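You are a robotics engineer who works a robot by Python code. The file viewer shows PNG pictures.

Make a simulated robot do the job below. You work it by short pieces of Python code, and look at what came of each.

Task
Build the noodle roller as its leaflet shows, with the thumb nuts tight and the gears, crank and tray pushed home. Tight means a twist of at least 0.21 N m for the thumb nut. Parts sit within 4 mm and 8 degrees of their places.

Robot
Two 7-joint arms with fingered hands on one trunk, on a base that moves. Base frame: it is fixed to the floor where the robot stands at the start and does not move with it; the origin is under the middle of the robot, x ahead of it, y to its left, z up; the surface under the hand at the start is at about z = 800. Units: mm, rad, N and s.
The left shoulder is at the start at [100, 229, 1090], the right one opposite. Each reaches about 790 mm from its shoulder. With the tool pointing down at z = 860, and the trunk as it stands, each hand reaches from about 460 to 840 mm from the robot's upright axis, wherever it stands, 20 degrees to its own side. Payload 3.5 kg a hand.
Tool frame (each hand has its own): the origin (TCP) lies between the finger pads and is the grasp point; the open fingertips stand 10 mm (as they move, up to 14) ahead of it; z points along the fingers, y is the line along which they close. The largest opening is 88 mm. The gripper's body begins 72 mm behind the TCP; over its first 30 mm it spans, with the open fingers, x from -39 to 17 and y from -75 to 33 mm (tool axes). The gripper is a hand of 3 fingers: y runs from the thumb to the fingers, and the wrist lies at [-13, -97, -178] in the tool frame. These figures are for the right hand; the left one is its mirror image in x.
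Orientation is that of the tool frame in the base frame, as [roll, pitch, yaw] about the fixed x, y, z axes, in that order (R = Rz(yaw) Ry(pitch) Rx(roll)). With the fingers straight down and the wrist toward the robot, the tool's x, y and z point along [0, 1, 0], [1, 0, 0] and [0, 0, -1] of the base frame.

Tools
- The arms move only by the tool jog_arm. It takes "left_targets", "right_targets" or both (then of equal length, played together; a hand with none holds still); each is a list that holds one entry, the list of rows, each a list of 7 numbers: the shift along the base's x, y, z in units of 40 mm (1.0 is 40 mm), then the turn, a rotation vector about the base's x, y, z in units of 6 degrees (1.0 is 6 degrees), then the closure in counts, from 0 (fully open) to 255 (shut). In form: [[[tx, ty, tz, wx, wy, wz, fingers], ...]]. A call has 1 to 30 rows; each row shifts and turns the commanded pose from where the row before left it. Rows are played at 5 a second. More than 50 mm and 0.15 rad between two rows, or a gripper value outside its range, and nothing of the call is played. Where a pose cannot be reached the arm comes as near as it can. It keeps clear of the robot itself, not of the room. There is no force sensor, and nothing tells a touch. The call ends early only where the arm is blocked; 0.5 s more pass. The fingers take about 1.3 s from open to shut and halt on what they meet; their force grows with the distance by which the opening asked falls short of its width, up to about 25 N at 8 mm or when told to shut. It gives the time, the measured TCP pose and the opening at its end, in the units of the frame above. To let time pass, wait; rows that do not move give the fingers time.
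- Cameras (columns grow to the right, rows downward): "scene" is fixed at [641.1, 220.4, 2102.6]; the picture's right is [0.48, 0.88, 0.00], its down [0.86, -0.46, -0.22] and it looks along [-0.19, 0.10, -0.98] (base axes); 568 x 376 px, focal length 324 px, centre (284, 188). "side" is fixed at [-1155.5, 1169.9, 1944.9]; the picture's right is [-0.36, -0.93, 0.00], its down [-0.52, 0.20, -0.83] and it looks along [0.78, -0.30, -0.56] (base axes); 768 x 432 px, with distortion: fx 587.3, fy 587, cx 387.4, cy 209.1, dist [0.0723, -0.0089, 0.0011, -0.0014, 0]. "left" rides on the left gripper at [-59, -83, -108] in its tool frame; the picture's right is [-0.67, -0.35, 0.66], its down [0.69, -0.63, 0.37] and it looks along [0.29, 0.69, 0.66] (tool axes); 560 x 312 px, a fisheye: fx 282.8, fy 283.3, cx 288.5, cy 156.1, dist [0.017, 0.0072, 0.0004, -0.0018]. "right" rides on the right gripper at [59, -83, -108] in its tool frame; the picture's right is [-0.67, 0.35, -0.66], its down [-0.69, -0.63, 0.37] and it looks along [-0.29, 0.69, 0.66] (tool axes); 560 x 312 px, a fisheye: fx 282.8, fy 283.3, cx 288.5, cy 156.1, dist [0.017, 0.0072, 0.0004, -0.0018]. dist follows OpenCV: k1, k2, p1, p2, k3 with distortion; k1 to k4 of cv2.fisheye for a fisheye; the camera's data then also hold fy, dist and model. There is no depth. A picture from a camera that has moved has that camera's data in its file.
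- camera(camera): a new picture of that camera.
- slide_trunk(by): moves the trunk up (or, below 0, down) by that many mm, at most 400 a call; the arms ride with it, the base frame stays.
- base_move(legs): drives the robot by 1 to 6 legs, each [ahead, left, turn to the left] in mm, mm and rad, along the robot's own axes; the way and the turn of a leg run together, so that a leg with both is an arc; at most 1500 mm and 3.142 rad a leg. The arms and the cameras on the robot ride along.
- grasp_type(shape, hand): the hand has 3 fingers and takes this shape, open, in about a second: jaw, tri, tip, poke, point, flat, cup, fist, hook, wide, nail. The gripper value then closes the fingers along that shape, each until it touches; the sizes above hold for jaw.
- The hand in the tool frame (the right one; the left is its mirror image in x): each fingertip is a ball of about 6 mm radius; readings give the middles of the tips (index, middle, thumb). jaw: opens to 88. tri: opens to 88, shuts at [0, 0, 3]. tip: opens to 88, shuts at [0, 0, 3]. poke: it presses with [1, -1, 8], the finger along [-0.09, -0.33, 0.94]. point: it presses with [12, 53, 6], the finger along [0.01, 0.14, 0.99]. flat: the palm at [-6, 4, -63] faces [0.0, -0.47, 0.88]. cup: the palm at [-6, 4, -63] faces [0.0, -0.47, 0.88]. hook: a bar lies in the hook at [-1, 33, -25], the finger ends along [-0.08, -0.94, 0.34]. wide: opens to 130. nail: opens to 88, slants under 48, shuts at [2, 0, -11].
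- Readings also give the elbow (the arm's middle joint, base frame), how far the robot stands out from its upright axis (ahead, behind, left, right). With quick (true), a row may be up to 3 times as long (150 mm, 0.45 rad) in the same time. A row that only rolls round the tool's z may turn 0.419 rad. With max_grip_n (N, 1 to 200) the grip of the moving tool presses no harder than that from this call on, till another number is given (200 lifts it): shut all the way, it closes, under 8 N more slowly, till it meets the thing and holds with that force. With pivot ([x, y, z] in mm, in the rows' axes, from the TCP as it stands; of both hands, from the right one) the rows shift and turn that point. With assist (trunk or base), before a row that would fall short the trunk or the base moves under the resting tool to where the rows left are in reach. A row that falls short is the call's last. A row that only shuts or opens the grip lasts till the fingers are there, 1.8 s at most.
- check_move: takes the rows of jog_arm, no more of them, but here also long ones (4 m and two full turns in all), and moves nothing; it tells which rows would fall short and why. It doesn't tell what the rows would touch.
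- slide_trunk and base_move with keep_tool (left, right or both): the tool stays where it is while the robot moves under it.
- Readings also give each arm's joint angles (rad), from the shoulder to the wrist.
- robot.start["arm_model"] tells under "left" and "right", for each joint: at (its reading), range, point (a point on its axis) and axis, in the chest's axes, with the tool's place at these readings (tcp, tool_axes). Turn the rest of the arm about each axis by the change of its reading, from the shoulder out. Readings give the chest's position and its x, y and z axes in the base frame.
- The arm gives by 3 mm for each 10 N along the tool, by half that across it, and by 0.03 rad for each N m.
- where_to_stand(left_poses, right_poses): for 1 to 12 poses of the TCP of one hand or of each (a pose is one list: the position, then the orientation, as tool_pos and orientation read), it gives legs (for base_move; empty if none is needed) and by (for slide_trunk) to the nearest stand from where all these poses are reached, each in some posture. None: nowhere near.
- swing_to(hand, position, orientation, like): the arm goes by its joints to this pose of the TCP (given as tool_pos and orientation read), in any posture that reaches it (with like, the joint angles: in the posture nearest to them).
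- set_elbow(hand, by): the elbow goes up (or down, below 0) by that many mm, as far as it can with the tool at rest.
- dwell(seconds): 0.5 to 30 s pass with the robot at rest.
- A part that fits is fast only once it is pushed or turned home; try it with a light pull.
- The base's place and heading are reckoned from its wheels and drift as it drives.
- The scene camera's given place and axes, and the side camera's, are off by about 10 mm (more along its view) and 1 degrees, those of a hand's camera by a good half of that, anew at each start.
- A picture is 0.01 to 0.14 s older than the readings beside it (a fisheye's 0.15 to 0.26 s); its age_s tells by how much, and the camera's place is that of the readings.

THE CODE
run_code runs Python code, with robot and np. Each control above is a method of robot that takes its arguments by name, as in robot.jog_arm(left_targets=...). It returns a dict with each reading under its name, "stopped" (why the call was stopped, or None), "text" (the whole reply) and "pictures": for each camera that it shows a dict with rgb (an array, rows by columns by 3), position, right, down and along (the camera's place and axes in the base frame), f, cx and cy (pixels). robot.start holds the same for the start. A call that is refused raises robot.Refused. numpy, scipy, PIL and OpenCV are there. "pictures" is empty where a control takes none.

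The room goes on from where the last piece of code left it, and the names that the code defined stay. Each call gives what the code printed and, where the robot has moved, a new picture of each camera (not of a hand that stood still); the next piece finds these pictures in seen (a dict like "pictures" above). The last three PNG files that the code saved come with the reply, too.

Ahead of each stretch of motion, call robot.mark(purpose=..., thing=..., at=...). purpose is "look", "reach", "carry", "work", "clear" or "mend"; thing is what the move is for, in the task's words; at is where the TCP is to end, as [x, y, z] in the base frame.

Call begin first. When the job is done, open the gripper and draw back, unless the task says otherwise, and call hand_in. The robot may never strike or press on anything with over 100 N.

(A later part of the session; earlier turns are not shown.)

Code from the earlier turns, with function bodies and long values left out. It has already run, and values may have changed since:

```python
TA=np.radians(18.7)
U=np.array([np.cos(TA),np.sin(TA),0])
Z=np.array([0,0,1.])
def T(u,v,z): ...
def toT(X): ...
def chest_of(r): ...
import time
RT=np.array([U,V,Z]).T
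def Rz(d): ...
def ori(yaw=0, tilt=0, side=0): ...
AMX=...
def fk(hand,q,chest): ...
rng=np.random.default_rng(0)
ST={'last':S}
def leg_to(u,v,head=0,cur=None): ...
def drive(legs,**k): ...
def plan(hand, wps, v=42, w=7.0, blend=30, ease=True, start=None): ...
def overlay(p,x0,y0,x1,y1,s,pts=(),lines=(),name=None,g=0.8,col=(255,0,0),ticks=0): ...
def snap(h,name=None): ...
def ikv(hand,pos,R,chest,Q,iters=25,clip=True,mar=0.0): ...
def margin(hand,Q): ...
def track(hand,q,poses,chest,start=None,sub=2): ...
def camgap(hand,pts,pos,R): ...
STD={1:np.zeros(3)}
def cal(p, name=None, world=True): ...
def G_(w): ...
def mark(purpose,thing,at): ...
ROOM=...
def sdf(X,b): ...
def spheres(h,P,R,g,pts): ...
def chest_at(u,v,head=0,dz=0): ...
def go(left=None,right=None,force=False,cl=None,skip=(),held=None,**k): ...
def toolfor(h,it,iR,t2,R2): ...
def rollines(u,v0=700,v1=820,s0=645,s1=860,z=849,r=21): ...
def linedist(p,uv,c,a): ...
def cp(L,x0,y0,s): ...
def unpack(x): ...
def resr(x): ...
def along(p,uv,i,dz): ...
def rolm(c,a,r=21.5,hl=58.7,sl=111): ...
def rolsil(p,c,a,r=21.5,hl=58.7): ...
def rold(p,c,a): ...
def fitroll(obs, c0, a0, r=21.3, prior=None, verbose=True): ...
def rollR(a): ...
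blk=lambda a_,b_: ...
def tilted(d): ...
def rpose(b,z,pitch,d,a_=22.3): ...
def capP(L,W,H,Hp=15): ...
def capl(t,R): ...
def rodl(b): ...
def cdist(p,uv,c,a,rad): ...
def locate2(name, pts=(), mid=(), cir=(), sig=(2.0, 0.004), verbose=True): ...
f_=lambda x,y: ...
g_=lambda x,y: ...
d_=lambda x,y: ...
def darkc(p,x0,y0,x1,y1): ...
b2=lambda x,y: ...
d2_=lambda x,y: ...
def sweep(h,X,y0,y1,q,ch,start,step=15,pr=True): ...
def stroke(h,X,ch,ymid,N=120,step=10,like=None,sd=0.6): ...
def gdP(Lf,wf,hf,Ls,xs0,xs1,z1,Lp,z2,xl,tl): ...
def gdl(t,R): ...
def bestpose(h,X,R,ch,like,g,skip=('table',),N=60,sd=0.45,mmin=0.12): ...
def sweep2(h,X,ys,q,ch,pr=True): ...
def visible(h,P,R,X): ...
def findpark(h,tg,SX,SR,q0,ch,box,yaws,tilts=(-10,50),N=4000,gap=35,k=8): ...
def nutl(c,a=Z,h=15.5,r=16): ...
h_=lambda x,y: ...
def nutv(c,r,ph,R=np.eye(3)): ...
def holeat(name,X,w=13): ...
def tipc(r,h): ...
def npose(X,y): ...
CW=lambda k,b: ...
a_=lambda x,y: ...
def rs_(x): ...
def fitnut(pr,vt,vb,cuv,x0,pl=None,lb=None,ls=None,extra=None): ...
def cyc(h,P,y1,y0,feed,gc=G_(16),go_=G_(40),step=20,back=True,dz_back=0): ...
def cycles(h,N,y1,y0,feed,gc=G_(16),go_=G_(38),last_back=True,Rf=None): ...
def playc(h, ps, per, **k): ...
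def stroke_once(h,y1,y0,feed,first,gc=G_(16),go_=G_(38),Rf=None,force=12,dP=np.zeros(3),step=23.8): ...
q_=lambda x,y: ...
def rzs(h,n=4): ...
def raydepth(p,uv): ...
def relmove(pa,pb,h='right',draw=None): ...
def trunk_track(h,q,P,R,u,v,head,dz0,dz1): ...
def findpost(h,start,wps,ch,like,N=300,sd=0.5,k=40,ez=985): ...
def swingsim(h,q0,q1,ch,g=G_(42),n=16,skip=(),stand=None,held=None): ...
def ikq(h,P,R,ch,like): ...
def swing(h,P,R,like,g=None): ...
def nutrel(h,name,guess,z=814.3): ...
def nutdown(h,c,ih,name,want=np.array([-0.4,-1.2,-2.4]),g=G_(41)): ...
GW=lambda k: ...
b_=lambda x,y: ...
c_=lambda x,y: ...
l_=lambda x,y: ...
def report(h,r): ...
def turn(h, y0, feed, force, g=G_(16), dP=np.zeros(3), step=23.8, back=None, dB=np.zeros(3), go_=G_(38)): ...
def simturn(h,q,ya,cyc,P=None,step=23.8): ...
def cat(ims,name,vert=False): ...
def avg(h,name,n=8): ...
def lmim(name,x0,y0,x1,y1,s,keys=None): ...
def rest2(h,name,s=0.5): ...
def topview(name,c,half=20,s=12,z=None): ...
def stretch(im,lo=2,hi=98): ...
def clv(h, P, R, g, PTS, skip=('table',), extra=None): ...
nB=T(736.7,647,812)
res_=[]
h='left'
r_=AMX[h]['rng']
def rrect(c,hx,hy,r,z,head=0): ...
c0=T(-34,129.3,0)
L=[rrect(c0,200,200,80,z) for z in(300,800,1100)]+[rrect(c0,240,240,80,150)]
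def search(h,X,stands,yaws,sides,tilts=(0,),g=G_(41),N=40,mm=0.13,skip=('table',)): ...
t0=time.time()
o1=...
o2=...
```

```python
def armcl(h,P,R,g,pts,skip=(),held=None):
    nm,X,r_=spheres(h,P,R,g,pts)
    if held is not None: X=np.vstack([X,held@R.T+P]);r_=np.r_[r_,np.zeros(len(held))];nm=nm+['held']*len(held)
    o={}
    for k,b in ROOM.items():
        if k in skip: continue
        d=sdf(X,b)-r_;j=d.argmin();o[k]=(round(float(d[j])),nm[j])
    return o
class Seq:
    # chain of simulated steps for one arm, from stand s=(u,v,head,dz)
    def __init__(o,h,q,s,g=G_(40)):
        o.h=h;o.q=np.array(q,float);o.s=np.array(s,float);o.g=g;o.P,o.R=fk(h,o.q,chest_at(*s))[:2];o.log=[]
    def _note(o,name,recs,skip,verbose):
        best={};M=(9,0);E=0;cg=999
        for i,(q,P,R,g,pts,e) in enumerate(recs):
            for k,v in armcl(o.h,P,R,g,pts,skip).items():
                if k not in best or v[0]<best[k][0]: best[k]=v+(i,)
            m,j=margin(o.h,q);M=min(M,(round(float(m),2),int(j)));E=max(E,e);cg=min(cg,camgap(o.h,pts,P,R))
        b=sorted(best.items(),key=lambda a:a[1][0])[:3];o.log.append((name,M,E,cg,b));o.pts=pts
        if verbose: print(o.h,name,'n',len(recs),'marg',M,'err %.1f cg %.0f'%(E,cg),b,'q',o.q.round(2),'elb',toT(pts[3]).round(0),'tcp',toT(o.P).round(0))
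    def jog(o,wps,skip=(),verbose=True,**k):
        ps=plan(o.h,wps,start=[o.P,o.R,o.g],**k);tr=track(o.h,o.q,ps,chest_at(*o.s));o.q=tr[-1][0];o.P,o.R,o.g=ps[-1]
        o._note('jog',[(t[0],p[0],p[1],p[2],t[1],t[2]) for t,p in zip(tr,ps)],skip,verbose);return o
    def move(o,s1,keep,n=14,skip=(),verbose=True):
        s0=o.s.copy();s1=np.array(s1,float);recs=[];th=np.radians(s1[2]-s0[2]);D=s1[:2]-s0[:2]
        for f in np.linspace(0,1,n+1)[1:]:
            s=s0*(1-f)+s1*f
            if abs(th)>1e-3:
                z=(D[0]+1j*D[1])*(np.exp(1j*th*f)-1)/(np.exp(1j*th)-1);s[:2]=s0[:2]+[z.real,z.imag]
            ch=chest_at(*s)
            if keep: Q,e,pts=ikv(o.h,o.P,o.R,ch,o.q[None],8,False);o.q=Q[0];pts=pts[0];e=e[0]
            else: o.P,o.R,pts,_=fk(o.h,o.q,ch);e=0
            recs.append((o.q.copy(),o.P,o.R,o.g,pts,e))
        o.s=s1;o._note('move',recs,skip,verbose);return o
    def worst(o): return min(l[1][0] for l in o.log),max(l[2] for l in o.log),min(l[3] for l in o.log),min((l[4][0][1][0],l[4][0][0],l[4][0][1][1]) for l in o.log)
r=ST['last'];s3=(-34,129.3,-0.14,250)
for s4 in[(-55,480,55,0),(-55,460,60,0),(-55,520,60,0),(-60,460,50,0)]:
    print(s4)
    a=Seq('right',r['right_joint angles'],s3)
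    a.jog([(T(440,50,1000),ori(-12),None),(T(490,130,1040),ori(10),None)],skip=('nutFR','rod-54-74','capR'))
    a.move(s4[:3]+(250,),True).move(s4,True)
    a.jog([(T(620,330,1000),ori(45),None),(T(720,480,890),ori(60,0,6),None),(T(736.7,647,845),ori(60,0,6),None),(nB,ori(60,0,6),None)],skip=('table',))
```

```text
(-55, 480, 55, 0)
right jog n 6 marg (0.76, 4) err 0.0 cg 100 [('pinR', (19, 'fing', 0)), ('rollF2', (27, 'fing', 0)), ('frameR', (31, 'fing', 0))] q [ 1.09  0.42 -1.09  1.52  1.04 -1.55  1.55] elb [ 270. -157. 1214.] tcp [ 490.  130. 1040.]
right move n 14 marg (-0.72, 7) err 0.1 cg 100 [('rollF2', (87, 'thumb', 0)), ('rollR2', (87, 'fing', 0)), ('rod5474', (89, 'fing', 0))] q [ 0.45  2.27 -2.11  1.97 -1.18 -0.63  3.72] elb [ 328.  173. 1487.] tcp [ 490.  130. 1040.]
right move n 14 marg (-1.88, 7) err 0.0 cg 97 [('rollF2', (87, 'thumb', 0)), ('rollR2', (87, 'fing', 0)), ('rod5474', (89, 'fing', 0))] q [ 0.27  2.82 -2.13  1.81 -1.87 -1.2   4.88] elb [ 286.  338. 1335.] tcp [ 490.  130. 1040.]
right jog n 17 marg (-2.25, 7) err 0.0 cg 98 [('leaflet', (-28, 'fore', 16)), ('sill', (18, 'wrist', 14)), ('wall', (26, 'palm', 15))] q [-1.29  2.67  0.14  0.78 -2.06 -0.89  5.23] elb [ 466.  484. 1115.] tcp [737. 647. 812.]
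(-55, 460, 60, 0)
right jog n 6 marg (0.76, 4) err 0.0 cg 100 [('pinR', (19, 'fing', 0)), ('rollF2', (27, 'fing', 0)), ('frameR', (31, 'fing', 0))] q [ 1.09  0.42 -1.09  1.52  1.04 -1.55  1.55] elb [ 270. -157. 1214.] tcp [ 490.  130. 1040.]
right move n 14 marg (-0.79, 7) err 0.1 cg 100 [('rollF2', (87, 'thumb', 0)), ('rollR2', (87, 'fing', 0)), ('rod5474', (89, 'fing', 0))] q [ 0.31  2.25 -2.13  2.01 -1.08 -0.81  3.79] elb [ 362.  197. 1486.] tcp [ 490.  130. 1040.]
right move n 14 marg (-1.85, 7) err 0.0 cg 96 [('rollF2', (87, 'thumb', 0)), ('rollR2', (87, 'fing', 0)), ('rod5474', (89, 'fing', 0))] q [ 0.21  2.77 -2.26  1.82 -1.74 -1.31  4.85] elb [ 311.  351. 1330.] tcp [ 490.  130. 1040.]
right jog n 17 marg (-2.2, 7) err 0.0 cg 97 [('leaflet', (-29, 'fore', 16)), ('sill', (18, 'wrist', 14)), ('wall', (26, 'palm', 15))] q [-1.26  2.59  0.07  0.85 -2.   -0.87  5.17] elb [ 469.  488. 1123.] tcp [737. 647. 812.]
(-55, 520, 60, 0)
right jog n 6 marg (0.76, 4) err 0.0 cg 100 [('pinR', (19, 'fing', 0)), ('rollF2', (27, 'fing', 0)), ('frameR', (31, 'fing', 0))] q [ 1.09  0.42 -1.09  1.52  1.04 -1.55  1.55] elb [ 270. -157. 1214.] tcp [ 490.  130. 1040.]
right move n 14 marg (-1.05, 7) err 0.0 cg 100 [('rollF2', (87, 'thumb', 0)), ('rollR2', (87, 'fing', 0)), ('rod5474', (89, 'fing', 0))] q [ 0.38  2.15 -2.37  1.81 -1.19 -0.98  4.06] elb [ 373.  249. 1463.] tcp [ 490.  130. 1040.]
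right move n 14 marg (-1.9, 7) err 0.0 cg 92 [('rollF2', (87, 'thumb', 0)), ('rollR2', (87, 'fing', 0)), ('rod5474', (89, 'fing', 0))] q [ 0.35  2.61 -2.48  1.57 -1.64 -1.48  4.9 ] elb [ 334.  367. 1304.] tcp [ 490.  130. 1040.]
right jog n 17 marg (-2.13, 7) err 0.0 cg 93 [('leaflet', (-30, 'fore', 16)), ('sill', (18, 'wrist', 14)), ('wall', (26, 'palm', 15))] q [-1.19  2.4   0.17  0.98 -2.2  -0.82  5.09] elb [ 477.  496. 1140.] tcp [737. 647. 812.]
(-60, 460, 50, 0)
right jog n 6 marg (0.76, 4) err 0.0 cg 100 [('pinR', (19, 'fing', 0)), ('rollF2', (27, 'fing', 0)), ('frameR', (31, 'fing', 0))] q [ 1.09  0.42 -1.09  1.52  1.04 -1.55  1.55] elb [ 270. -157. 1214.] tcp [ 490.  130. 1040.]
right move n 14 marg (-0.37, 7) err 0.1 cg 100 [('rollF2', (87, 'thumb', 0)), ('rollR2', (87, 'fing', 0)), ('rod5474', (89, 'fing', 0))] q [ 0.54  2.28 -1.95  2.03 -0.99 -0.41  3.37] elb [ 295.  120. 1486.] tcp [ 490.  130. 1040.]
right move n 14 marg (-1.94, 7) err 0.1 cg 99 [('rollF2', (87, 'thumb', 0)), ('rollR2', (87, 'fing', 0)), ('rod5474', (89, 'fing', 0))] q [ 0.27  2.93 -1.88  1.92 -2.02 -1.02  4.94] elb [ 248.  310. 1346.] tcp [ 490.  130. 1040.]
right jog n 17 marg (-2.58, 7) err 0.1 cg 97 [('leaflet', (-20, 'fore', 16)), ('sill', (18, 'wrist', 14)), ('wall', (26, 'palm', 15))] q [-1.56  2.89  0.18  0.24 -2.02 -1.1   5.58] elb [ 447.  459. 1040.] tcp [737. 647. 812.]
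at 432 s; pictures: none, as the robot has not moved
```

```python
def rel2(P,R,sa,sb):
    # pose given at stand sb -> the same robot-relative pose at stand sa
    Rr=Rz(sa[2]-sb[2]);return Rr@(P-T(sb[0],sb[1],0))+T(sa[0],sa[1],0),Rr@R
def tryR(x,verbose=False):
    v4,hd,cu,cv,cz,cy,ct_,yaw,side,order=x;s4=(-55,v4,hd,0)
    P1,R1=rel2(T(cu,cv,cz),ori(cy,ct_),s3,s4)
    a=Seq('right',r['right_joint angles'],s3)
    a.jog([(T(440,50,1005),ori(-12),None),(P1,R1,None)],skip=('nutFR','rod-54-74','capR','pinR','rollF2','rollF','frameR'),verbose=verbose)
    if order>0.5: a.move(s4[:3]+(250,),False,n=8,verbose=verbose).move(s4,True,n=8,verbose=verbose)
    else: a.move(s3[:3]+(0,),True,n=8,verbose=verbose).move(s4,False,n=8,verbose=verbose)
    R=ori(yaw,0,side)
    a.jog([(T(640,400,950),ori((cy+yaw)/2,ct_/2,side),None),(T(730,520,870),R,None),(T(736.7,647,845),R,None),(nB,R,None)],skip=('table',),verbose=verbose)
    return a
res_=[];t0=time.time()
while time.time()-t0<100:
    x=[rng.uniform(440,560),rng.uniform(48,65),rng.uniform(400,560),rng.uniform(350,520),rng.uniform(1000,1060),rng.uniform(0,70),rng.uniform(0,30),rng.uniform(52,66),rng.uniform(0,12),rng.uniform(0,1)]
    a=tryR(x);w=a.worst();res_.append((min(w[0]*120,w[3][0]+5*(w[3][2] in('palm','fing','cam','knuck','thumb')),w[2]-30,40-w[1]*10),w,np.round(x,0),a.q.round(2)))
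res_.sort(key=lambda a:-a[0]);print(len(res_))
for o in res_[:10]: print(o)
```

```text
426
(13.2, (0.11, np.float64(0.04261322986128232), np.float64(99.98658895759398), (19, 'sill', 'wrist')), array([ 452.,   49.,  551.,  493., 1022.,    6.,   14.,   60.,    5.,    1.]), array([ 1.4 ,  1.25, -1.43,  0.89,  2.39, -0.83, -0.24]))
(-1.2, (-0.01, np.float64(0.0818186432038228), np.float64(99.9024638658657), (4, 'leaflet', 'fing')), array([ 522.,   50.,  551.,  505., 1035.,   55.,    4.,   60.,    3.,    1.]), array([ 1.4 ,  1.48, -1.59,  1.1 ,  2.53, -0.71, -0.4 ]))
(-9.6, (-0.08, np.float64(0.06444257042628043), np.float64(99.96474567099222), (6, 'sill', 'wrist')), array([ 462.,   49.,  473.,  517., 1052.,   24.,   11.,   60.,   10.,    1.]), array([ 1.54,  1.25, -1.79,  0.81,  2.9 , -0.84, -0.49]))
(-10.799999999999999, (-0.09, np.float64(0.058588702824486256), np.float64(99.98642093137926), (15, 'sill', 'wrist')), array([ 447.,   51.,  499.,  497., 1005.,    8.,   15.,   63.,    5.,    0.]), array([ 1.44,  1.29, -1.56,  0.88,  2.57, -0.82, -0.39]))
(-13.2, (-0.11, np.float64(0.05448807001623198), np.float64(99.99313959327641), (11, 'sill', 'wrist')), array([ 483.,   51.,  556.,  483., 1038.,   15.,    1.,   56.,   12.,    0.]), array([ 1.48,  1.38, -1.73,  0.95,  2.82, -0.76, -0.42]))
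(-16.8, (-0.14, np.float64(0.062031477685808196), np.float64(99.67185238678903), (1, 'sill', 'wrist')), array([ 447.,   51.,  471.,  512., 1049.,   14.,    5.,   64.,   10.,    1.]), array([ 1.54,  1.25, -1.84,  0.76,  3.01, -0.89, -0.58]))
(-16.8, (-0.14, np.float64(0.04986263622715645), np.float64(99.56792628875732), (8, 'sill', 'wrist')), array([ 510.,   51.,  559.,  452., 1044.,   48.,   10.,   58.,   11.,    0.]), array([ 1.56,  1.42, -1.92,  0.97, -0.51,  0.77,  2.14]))
(-16.8, (-0.14, np.float64(0.3303306262697952), np.float64(97.39191567620284), (10, 'sill', 'wrist')), array([ 548.,   49.,  535.,  451., 1035.,   58.,    5.,   62.,    7.,    1.]), array([ 1.43,  1.47, -1.68,  1.  , -0.74,  0.82,  2.11]))
(-18.0, (-0.15, np.float64(0.06396874623355321), np.float64(99.99310711051552), (14, 'sill', 'wrist')), array([ 448.,   49.,  557.,  450., 1044.,   22.,    6.,   62.,    6.,    0.]), array([ 1.39,  1.23, -1.39,  0.84,  2.44, -0.88, -0.29]))
(-18.0, (-0.15, np.float64(0.05671355358950938), np.float64(98.62146472011206), (-6, 'sill', 'wrist')), array([ 463.,   49.,  529.,  495., 1022.,    5.,   20.,   65.,   11.,    0.]), array([ 1.51,  1.18, -1.76,  0.66,  3.01, -1.  , -0.58]))
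at 432 s; pictures: none, as the robot has not moved
```

```python
def backR(x,verbose=False):
    v4,hd,cu,cv,cz,cy,ct_,yaw,side,dz=x;s4=(-55,v4,hd,dz);ch=chest_at(*s4);R=ori(yaw,0,side);h='right'
    Q=np.array([0.9,1.3,-0.4,1.0,1.9,-1.3,0])+rng.normal(0,0.45,(40,7));Q,e,pts=ikv(h,nB,R,ch,Q,18);m=margin(h,Q)[0];ok=(e<0.5)&(m>0.2)&(Q[:,3]>0.55)&(Q[:,4]>0)&(Q[:,5]<0)
    if not ok.any(): return None
    b,D,K=clv(h,nB,R,G_(41),pts[ok]);i=(np.minimum(D,36)+pts[ok][:,3,2]*0.01).argmax();q=Q[ok][i]
    a=Seq(h,q,s4);a.qpick=q
    a.jog([(T(736.7,647,845),R,None),(T(728,520,870),R,None),(T(640,400,950),ori((cy+yaw)/2,ct_/2,side),None),(T(cu,cv,cz),ori(cy,ct_),None)],skip=('table',),verbose=verbose)
    a.move(s4[:3]+(250,),True,n=6,verbose=verbose).move(s3,False,n=6,verbose=verbose)
    return a
def score(w): return min(w[0]*120,w[3][0]+6*(w[3][2] in('palm','fing','cam','knuck','thumb')),w[2]-30,40-w[1]*10)
res_=[];t0=time.time()
while time.time()-t0<100:
    x=[rng.uniform(420,540),rng.uniform(45,65),rng.uniform(420,560),rng.uniform(380,520),rng.uniform(1000,1040),rng.uniform(0,60),rng.uniform(0,30),rng.uniform(50,68),rng.uniform(0,12),0]
    a=backR(x)
    if a is None: continue
    w=a.worst();res_.append((round(score(w),1),w[0],w[3],np.round(x,0),a.qpick.round(2),a.q.round(2),toT(a.P).round(0)))
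res_.sort(key=lambda a:-a[0]);print(len(res_))
for o in res_[:10]: print(o)
```

```text
535
(25, 0.21, (25, 'sill', 'wrist'), array([ 479.,   57.,  555.,  420., 1000.,   46.,   27.,   60.,    3.,    0.]), array([ 0.64,  1.35, -0.32,  1.12,  1.89, -1.09, -0.01]), array([-0.6 ,  0.55,  0.56,  1.97,  1.26, -0.66, -0.18]), array([ 248., -415., 1000.]))
(24.0, 0.2, (24, 'rod-5474', 'upper'), array([ 465.,   59.,  559.,  437., 1013.,   35.,   11.,   52.,    5.,    0.]), array([ 0.53,  1.31, -0.13,  1.17,  1.73, -1.13,  0.23]), array([-0.59,  0.84,  0.44,  2.08,  0.9 , -1.02,  0.76]), array([ 256., -413., 1013.]))
(24, 0.21, (24, 'leaflet', 'fore'), array([ 532.,   52.,  558.,  450., 1035.,   38.,    5.,   53.,    6.,    0.]), array([ 0.64,  1.28, -0.22,  1.15,  1.81, -1.16,  0.1 ]), array([-0.59,  1.16,  0.38,  2.  ,  1.16, -0.95,  0.71]), array([ 281., -404., 1035.]))
(24.0, 0.2, (24, 'leaflet', 'fore'), array([ 515.,   59.,  526.,  485., 1026.,   51.,    9.,   58.,    3.,    0.]), array([ 0.38,  1.31,  0.05,  1.19,  1.82, -1.19,  0.02]), array([-0.58,  0.74,  0.57,  2.12,  1.26, -1.13,  0.3 ]), array([ 242., -383., 1026.]))
(22.8, 0.19, (25, 'leaflet', 'fore'), array([ 527.,   47.,  463.,  412., 1034.,   60.,    4.,   53.,    6.,    0.]), array([ 0.86,  1.22, -0.44,  1.08,  1.82, -1.14,  0.09]), array([-0.58,  0.8 ,  0.55,  2.17,  1.56, -1.28,  0.06]), array([ 232., -330., 1034.]))
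(20, 0.19, (20, 'sill', 'wrist'), array([ 533.,   60.,  549.,  470., 1040.,   57.,   17.,   64.,    3.,    0.]), array([ 0.26,  1.4 ,  0.04,  1.15,  2.04, -1.14, -0.21]), array([-0.62,  0.62,  0.76,  1.99,  1.6 , -1.09, -0.2 ]), array([ 212., -427., 1040.]))
(19, 0.16, (19, 'leaflet', 'fore'), array([ 515.,   49.,  510.,  400., 1016.,   37.,    1.,   55.,    1.,    0.]), array([ 0.81,  1.25, -0.42,  1.14,  1.74, -1.12,  0.11]), array([-0.63,  1.02,  0.4 ,  2.11,  1.16, -1.09,  0.68]), array([ 248., -373., 1016.]))
(18.0, 0.15, (27, 'wall', 'knuck'), array([ 456.,   57.,  538.,  432., 1032.,   46.,   19.,   50.,    6.,    0.]), array([ 0.67,  1.27, -0.24,  1.14,  1.69, -1.13,  0.27]), array([-0.55,  0.65,  0.54,  2.13,  1.08, -0.96,  0.29]), array([ 267., -382., 1032.]))
(18, 0.24, (12, 'leaflet', 'fing'), array([ 535.,   59.,  559.,  488., 1022.,   40.,   12.,   50.,    2.,    0.]), array([ 0.21,  1.31,  0.19,  1.29,  1.69, -1.16,  0.2 ]), array([-0.54,  0.64,  0.63,  2.07,  1.12, -1.13,  0.38]), array([ 237., -424., 1022.]))
(16.8, 0.14, (23, 'leaflet', 'fore'), array([ 526.,   49.,  497.,  464., 1016.,   55.,   21.,   53.,    5.,    0.]), array([ 0.78,  1.28, -0.41,  1.12,  1.83, -1.1 ,  0.11]), array([-0.58,  0.75,  0.41,  2.09,  1.33, -0.78, -0.09]), array([ 278., -331., 1016.]))
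at 432 s; pictures: none, as the robot has not moved
```

```python
x0=np.array([485,56,540,440,1020,44,18,57,4,0.]);best_=None;t0=time.time()
while time.time()-t0<70:
    x=x0+rng.normal(0,1,10)*[18,3,20,20,8,6,7,3,2,0];x[4]=max(x[4],1015)
    a=backR(x)
    if a is None: continue
    w=a.worst();s=min(score(w),w[0]*130)+w[0]*5
    if best_ is None or s>best_[0]: best_=(s,x.copy(),a,w);x0=0.5*x0+0.5*x
s,xb,aB,w=best_;print(s,xb.round(1),w,aB.qpick.round(2),aB.q.round(2),toT(aB.P).round(0))
for l in aB.log: print(l)
a=Seq('right',r['right_joint angles'],s3).jog([(T(440,50,1005),ori(-12),None)],skip=('nutFR','rod-54-74','capR'))
for o in swingsim('right',a.q,aB.q,chest_at(*s3),G_(40),n=12): print(o)
```

```text
36.0 [ 467.6   53.   606.5  431.8 1042.6   56.7   11.2   53.8    4.7    0. ] (0.4, np.float64(0.039984209560551626), np.float64(98.98458836808496), (28, 'wall', 'palm')) [ 0.82  1.24 -0.4   1.08  1.75 -1.12  0.16] [-0.4   1.2   0.29  1.72  1.61 -0.78 -0.03] [ 334. -422. 1043.]
('jog', (0.4, 1), np.float64(0.03551698418330112), np.float64(98.98458836808496), [('wall', (28, 'palm', 0)), ('sill', (28, 'wrist', 2)), ('leaflet', (29, 'fore', 0))])
('move', (0.43, 1), np.float64(0.039984209560551626), np.float64(99.97034978981839), [('leaflet', (57, 'fing', 0)), ('guard', (109, 'upper', 0)), ('nutFR', (122, 'upper', 0))])
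('move', (0.75, 1), 0, np.float64(100.06281196063912), [('nutBR', (82, 'thumb', 1)), ('rod54-74', (85, 'thumb', 1)), ('rod5474', (94, 'thumb', 0))])
right jog n 2 marg (0.73, 4) err 0.0 cg 100 [('pinR', (22, 'fing', 0)), ('rollF2', (32, 'fing', 0)), ('rollF', (37, 'fing', 0))] q [ 0.9   0.55 -1.08  1.79  1.01 -1.92  2.08] elb [ 235. -209. 1177.] tcp [ 440.   50. 1005.]
(np.float64(0.0), array([ 440.,   50., 1005.]), array([ 235., -209., 1177.]), (35, 'rod-54-74', 'thumb'), 100)
(np.float64(0.09), array([430.,  19., 983.]), array([ 210., -234., 1160.]), (18, 'nutFR', 'fing'), 100)
(np.float64(0.18), array([420., -15., 966.]), array([ 182., -258., 1146.]), (45, 'nutFR', 'fing'), 100)
(np.float64(0.27), array([411., -51., 953.]), array([ 152., -281., 1138.]), (17, 'postpins', 'fing'), 100)
(np.float64(0.36), array([402., -91., 945.]), array([ 120., -302., 1133.]), (-8, 'postpins', 'fing'), 100)
(np.float64(0.45), array([ 392., -135.,  941.]), array([  87., -321., 1134.]), (13, 'posts', 'fing'), 100)
(np.float64(0.55), array([ 383., -182.,  943.]), array([  55., -339., 1139.]), (59, 'posts', 'fing'), 100)
(np.float64(0.64), array([ 373., -231.,  950.]), array([  23., -354., 1149.]), (84, 'millbase', 'fing'), 100)
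(np.float64(0.73), array([ 362., -281.,  963.]), array([  -7., -367., 1164.]), (99, 'millbase', 'fing'), 100)
(np.float64(0.82), array([ 351., -331.,  983.]), array([ -33., -377., 1182.]), (122, 'millbase', 'fing'), 100)
(np.float64(0.91), array([ 341., -378., 1009.]), array([ -57., -386., 1204.]), (148, 'millbase', 'thumb'), 100)
(np.float64(1.0), array([ 334., -422., 1043.]), array([ -76., -392., 1228.]), (179, 'millbase', 'thumb'), 100)
at 432 s; pictures: none, as the robot has not moved
```

```python
s4=(-55,xb[0],xb[1],0)
for mid in[(T(430,10,1080),ori(-12)),(T(410,-90,1060),ori(-8))]:
    a=Seq('right',r['right_joint angles'],s3).jog([(T(440,50,1005),ori(-12),None),mid+(None,)],skip=('nutFR','rod-54-74','capR'))
    print([(o[1].astype(int).tolist(),o[3]) for o in swingsim('right',a.q,aB.q,chest_at(*s3),G_(40),n=9)])
nL=T(357,913,812)
for yw in(20,40,60):
    b=Seq('left',r['left_joint angles'],s3).move(s4[:3]+(250,),False).move(s4,True)
    b.jog([(nL+Z*80,ori(yw),None),(nL+Z*32,ori(yw),None),(nL,ori(yw),None)],skip=('table',))
```

```text
right jog n 5 marg (0.52, 4) err 0.0 cg 100 [('pinR', (19, 'fing', 0)), ('rollF2', (27, 'fing', 0)), ('frameR', (31, 'fing', 0))] q [ 0.94  0.71 -0.96  1.99  1.27 -2.1   2.13] elb [ 235. -249. 1212.] tcp [ 430.   10. 1080.]
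[([430, 10, 1080], (111, 'rod-54-74', 'fing')), ([419, -25, 1048], (94, 'nutFR', 'fing')), ([408, -63, 1023], (58, 'postpins', 'fing')), ([398, -108, 1006], (39, 'postpins', 'fing')), ([388, -161, 995], (59, 'postpins', 'fing')), ([377, -221, 992], (112, 'postpins', 'fing')), ([364, -286, 997], (135, 'millbase', 'fing')), ([349, -354, 1014], (153, 'millbase', 'thumb')), ([334, -422, 1043], (179, 'millbase', 'thumb'))]
right jog n 6 marg (0.37, 4) err 0.0 cg 100 [('pinR', (20, 'fing', 0)), ('rollF2', (29, 'fing', 0)), ('frameR', (34, 'fing', 0))] q [ 0.77  1.06 -0.91  2.14  1.14 -1.72  1.84] elb [ 168. -338. 1236.] tcp [ 410.  -90. 1060.]
[([410, -90, 1060], (100, 'postpins', 'fing')), ([402, -112, 1041], (80, 'postpins', 'fing')), ([395, -138, 1027], (71, 'postpins', 'fing')), ([388, -170, 1018], (81, 'postpins', 'fing')), ([382, -208, 1012], (108, 'postpins', 'fing')), ([374, -253, 1010], (148, 'millbase', 'fing')), ([364, -304, 1014], (154, 'millbase', 'fing')), ([351, -361, 1025], (163, 'millbase', 'thumb')), ([334, -422, 1043], (179, 'millbase', 'thumb'))]
left move n 14 marg (0.83, 4) err 0.0 cg 102 [('gusR', (78, 'fing', 5)), ('leaflet', (91, 'fing', 4)), ('pinL', (103, 'fing', 0))] q [ 0.33  0.48 -0.36  1.68  1.26 -0.66 -0.36] elb [-260.  798. 1076.] tcp [ 175.  951. 1031.]
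left move n 14 marg (0.26, 4) err 0.0 cg 102 [('table', (210, 'thumb', 0)), ('cradleL', (242, 'thumb', 0)), ('cradle', (265, 'thumb', 0))] q [ 0.88  0.77 -0.1   2.25  1.37 -1.37  0.67] elb [-207.  950.  907.] tcp [ 175.  951. 1031.]
left jog n 9 marg (0.29, 4) err 0.0 cg 102 [('leaflet', (55, 'fing', 8)), ('leaffoot', (57, 'fing', 8)), ('cradleL', (58, 'thumb', 8))] q [ 1.26  0.28 -0.75  1.37  1.07 -1.53  0.92] elb [-18. 904. 923.] tcp [357. 913. 812.]
left move n 14 marg (0.83, 4) err 0.0 cg 102 [('gusR', (78, 'fing', 5)), ('leaflet', (91, 'fing', 4)), ('pinL', (103, 'fing', 0))] q [ 0.33  0.48 -0.36  1.68  1.26 -0.66 -0.36] elb [-260.  798. 1076.] tcp [ 175.  951. 1031.]
left move n 14 marg (0.26, 4) err 0.0 cg 102 [('table', (210, 'thumb', 0)), ('cradleL', (242, 'thumb', 0)), ('cradle', (265, 'thumb', 0))] q [ 0.88  0.77 -0.1   2.25  1.37 -1.37  0.67] elb [-207.  950.  907.] tcp [ 175.  951. 1031.]
left jog n 10 marg (0.28, 4) err 0.0 cg 102 [('cradleL', (49, 'thumb', 9)), ('cradle', (56, 'thumb', 9)), ('leaflet', (59, 'fing', 9))] q [ 1.29  0.22 -0.79  1.37  0.96 -1.73  1.39] elb [ -3. 893. 924.] tcp [357. 913. 812.]
left move n 14 marg (0.83, 4) err 0.0 cg 102 [('gusR', (78, 'fing', 5)), ('leaflet', (91, 'fing', 4)), ('pinL', (103, 'fing', 0))] q [ 0.33  0.48 -0.36  1.68  1.26 -0.66 -0.36] elb [-260.  798. 1076.] tcp [ 175.  951. 1031.]
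left move n 14 marg (0.26, 4) err 0.0 cg 102 [('table', (210, 'thumb', 0)), ('cradleL', (242, 'thumb', 0)), ('cradle', (265, 'thumb', 0))] q [ 0.88  0.77 -0.1   2.25  1.37 -1.37  0.67] elb [-207.  950.  907.] tcp [ 175.  951. 1031.]
left jog n 12 marg (0.26, 4) err 0.0 cg 102 [('cradleL', (42, 'thumb', 11)), ('cradle', (50, 'thumb', 11)), ('leaflet', (67, 'fing', 11))] q [ 1.32  0.13 -0.79  1.29  0.92 -1.98  1.8 ] elb [ 20. 872. 927.] tcp [357. 913. 812.]
at 432 s; pictures: none, as the robot has not moved
```

```python
c0=np.array([-1.9,1,0]);hd=-np.degrees(TA)
L=[rrect(c0,215,150,70,z,hd) for z in(280,835)]
cat([overlay(cal('s0side'),450,150,740,432,3,lines=L),overlay(cal('s0scene'),60,0,320,220,3,lines=L)],'a.png')
c1=T(-34,129.3,0)
L=[rrect(c1+U*dx,hx,150,70,z) for dx,hx,z in((0,215,280),(-20,195,1070))]
cat([overlay(cal('sd5'),450,100,740,432,3,lines=L),overlay(cal('sc5'),40,0,300,220,3,lines=L)],'b.png')
```

```text
at 432 s; pictures: a.png, b.png
```

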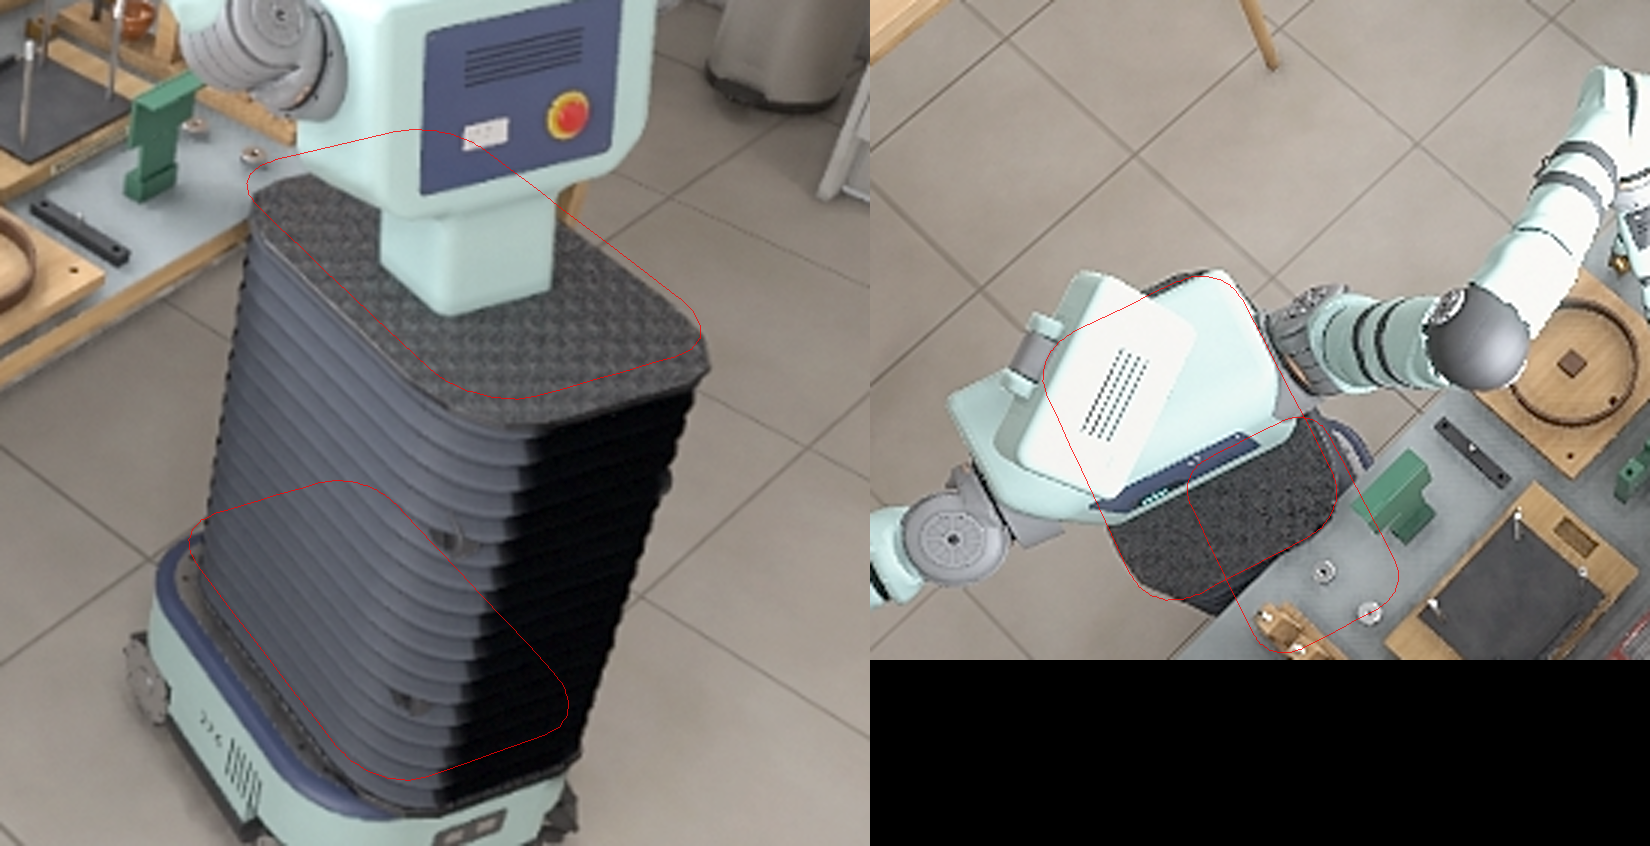

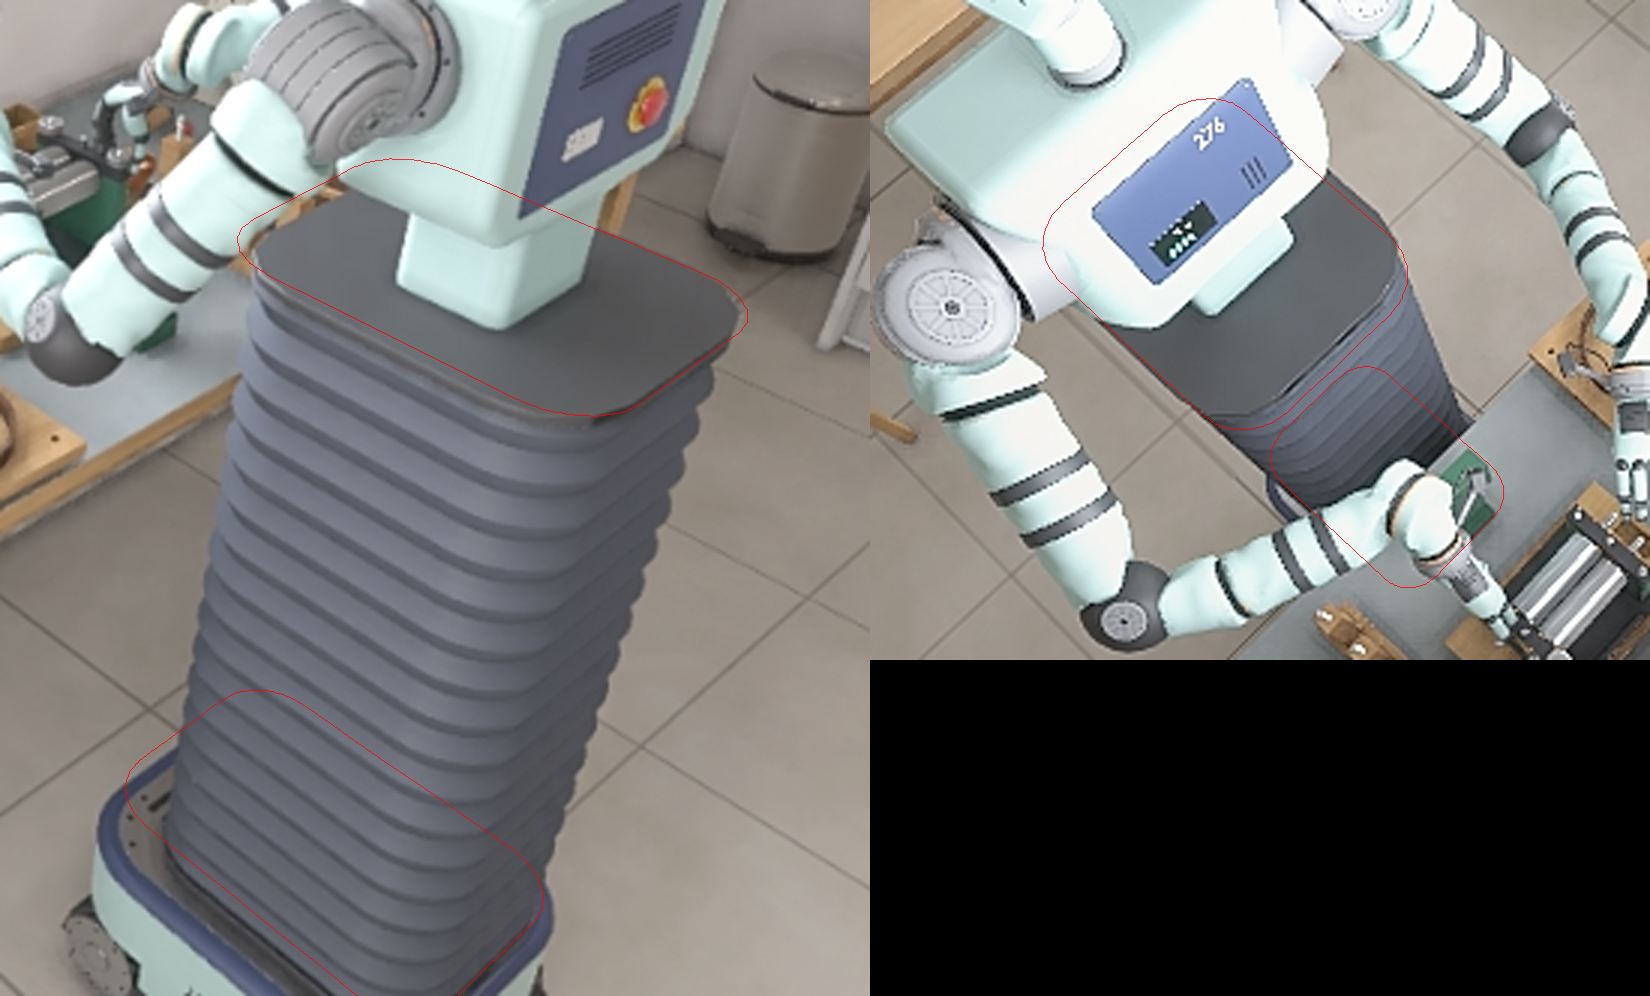

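```python
mark('clear','thumb nut',T(410,-90,1060))
go(right=plan('right',[(T(440,50,1005),ori(-12),None),(T(410,-90,1060),ori(-8),G_(41))]),skip=('nutFR','rod-54-74','capR'),cl=12)
mark('reach','thumb nut',nB)
print([(o[1].astype(int).tolist(),o[3]) for o in swingsim('right',ST['last']['right_joint angles'],aB.q,chest_of(ST['last']),G_(40),n=6)])
swing('right',aB.P,aB.R,aB.q)
print(ST['last']['right_joint angles'],aB.q.round(2))
l1=leg_to(-68,295,26);x_,y_,_=T(-68,295,0);l2=leg_to(s4[0],s4[1],s4[2],cur=(x_,y_,TA+np.radians(26)));print(l1,l2)
r=ST['last']
for h in('left','right'): Seq(h,r[h+'_joint angles'],s3).move((-68,295,26,250),False).move(s4[:3]+(250,),False).move(s4,True)
```

```text
right ok rows 6 min margin 0.39 j4 row 5 err 0.0 camgap 100 max dq 0.14 elbow zmin 1174 end elb [ 164. -335. 1242.] q [ 0.77  1.06 -0.93  2.12  1.12 -1.68  1.82]
  clear: [('pinR', (23, 'fing', 0)), ('rollF2', (33, 'fing', 0)), ('rollF', (38, 'fing', 0)), ('frameR', (39, 'fing', 0))]
t 434.4 stopped None base [-73.6, 111.6, 0.324] chest [-99.3, 103.8, 1331.3]
right T [ 412.4  -91.3 1058.8] err [ 2.4 -1.3 -1.2] rot err [0.07 0.08 0.03] w 41.1 elb [ 165. -334. 1244.] q [ 0.78  1.06 -0.94  2.12  1.12 -1.68  1.83]
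[([410, -90, 1061], (101, 'postpins', 'fing')), ([397, -126, 1035], (75, 'postpins', 'fing')), ([386, -177, 1020], (87, 'postpins', 'fing')), ([374, -243, 1015], (142, 'postpins', 'fing')), ([357, -326, 1024], (164, 'millbase', 'thumb')), ([331, -421, 1051], (187, 'millbase', 'thumb'))]
t 437.2 stopped None base [-73.6, 111.6, 0.324] chest [-100.2, 102.6, 1330.2]
right T [ 333.8 -421.1 1042.2] err [-0.1  0.5 -0.4] rot err [-0.06  0.08 -0.1 ] w 41.1 elb [ -75. -391. 1231.] q [-0.39  1.19  0.27  1.72  1.6  -0.78 -0.03]
[-0.393, 1.192, 0.274, 1.719, 1.595, -0.775, -0.026] [-0.4   1.2   0.29  1.72  1.61 -0.78 -0.03]
[3.913344775273545, 170.59054245457227, 0.4561621756414654] [120.97292548553936, 126.08059226603149, 0.47155264116874096]
left move n 14 marg (0.84, 4) err 0.0 cg 102 [('pinL', (84, 'thumb', 0)), ('rod-5474', (85, 'thumb', 0)), ('capL', (88, 'thumb', 0))] q [ 0.34  0.48 -0.36  1.68  1.26 -0.66 -0.36] elb [ -99.  683. 1077.] tcp [ 357.  622. 1030.]
left move n 14 marg (0.84, 4) err 0.0 cg 102 [('gusR', (155, 'fing', 0)), ('cradleR', (170, 'thumb', 1)), ('ring', (173, 'thumb', 0))] q [ 0.34  0.48 -0.36  1.68  1.26 -0.66 -0.36] elb [-259.  799. 1077.] tcp [ 175.  952. 1030.]
left move n 14 marg (0.26, 4) err 0.0 cg 102 [('table', (209, 'thumb', 0)), ('cradleL', (241, 'thumb', 0)), ('cradle', (265, 'thumb', 0))] q [ 0.88  0.77 -0.1   2.25  1.37 -1.37  0.66] elb [-207.  950.  907.] tcp [ 175.  952. 1030.]
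right move n 14 marg (0.76, 1) err 0.0 cg 100 [('postpins', (73, 'thumb', 11)), ('nutBR', (92, 'fing', 13)), ('rod54-74', (95, 'fing', 13))] q [-0.39  1.19  0.27  1.72  1.6  -0.78 -0.03] elb [ 125. -191. 1225.] tcp [ 506.  -37. 1038.]
right move n 14 marg (0.76, 1) err 0.0 cg 100 [('leaflet', (56, 'fing', 13)), ('rod54-74', (60, 'thumb', 2)), ('rod5474', (61, 'thumb', 7))] q [-0.39  1.19  0.27  1.72  1.6  -0.78 -0.03] elb [ 338.  123. 1225.] tcp [ 607.  433. 1038.]
right move n 14 marg (0.36, 1) err 0.0 cg 100 [('leaflet', (56, 'fing', 0)), ('guard', (82, 'upper', 13)), ('rod-5474', (100, 'upper', 13))] q [-0.79  1.33  1.4   1.87  2.18 -1.34  0.26] elb [ 355.  136. 1079.] tcp [ 607.  433. 1038.]
at 437 s; pictures: scene, right, side
```

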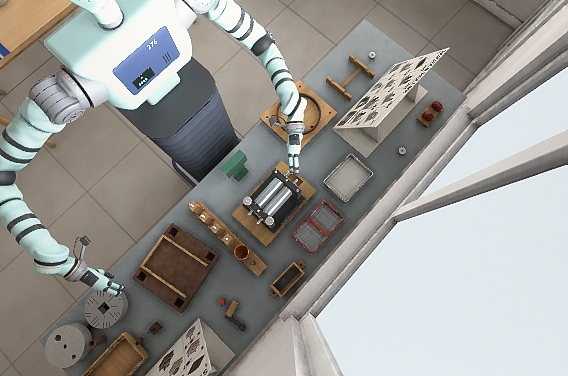

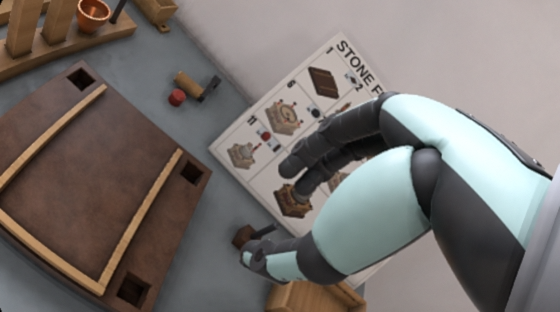

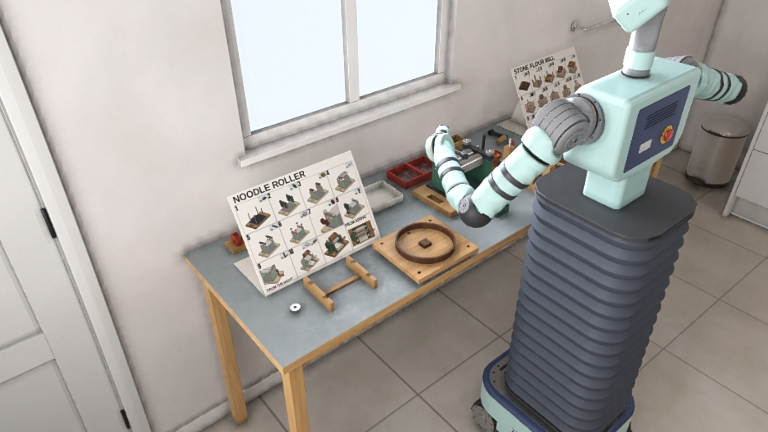

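```python
mark('reach','thumb nut',T(607,433,1038))
r=drive([l1,l2]);ST['stand']=4;STD[4]=STD[3].copy()
print(toT(np.r_[r['robot x, y, heading'][:2],0]),np.degrees(r['robot x, y, heading'][2]-TA))
rest2('right','s4R');snap('left','s4L')
cat([lmim('s4R',0,0,560,312,2.6),lmim('s4L',0,0,560,312,2.6)],'a.png',True)
```

```text
t 440.9 stopped None base [-207.3, 425.2, 1.242] chest [-211.6, 404.2, 1329.9]
left T [ 179.3  953.2 1035.2] err [0. 0. 0.] rot err [0. 0. 0.] w 38.6 elb [-260.  802. 1084.] q [ 0.34  0.48 -0.36  1.68  1.26 -0.66 -0.36]
right T [ 606.8  428.5 1042.5] err [0. 0. 0.] rot err [0. 0. 0.] w 41.1 elb [ 333.  122. 1233.] q [-0.39  1.19  0.27  1.72  1.6  -0.78 -0.03]
[-60.03204698 469.21688305   0.        ] 52.46135815524824
right settled [ 606.9  426.9 1043. ] err [-0.1 -1.4  0.5] [-0.02 -0.05 -0.19]
at 441 s; pictures: scene, right, left, side, a.png
```

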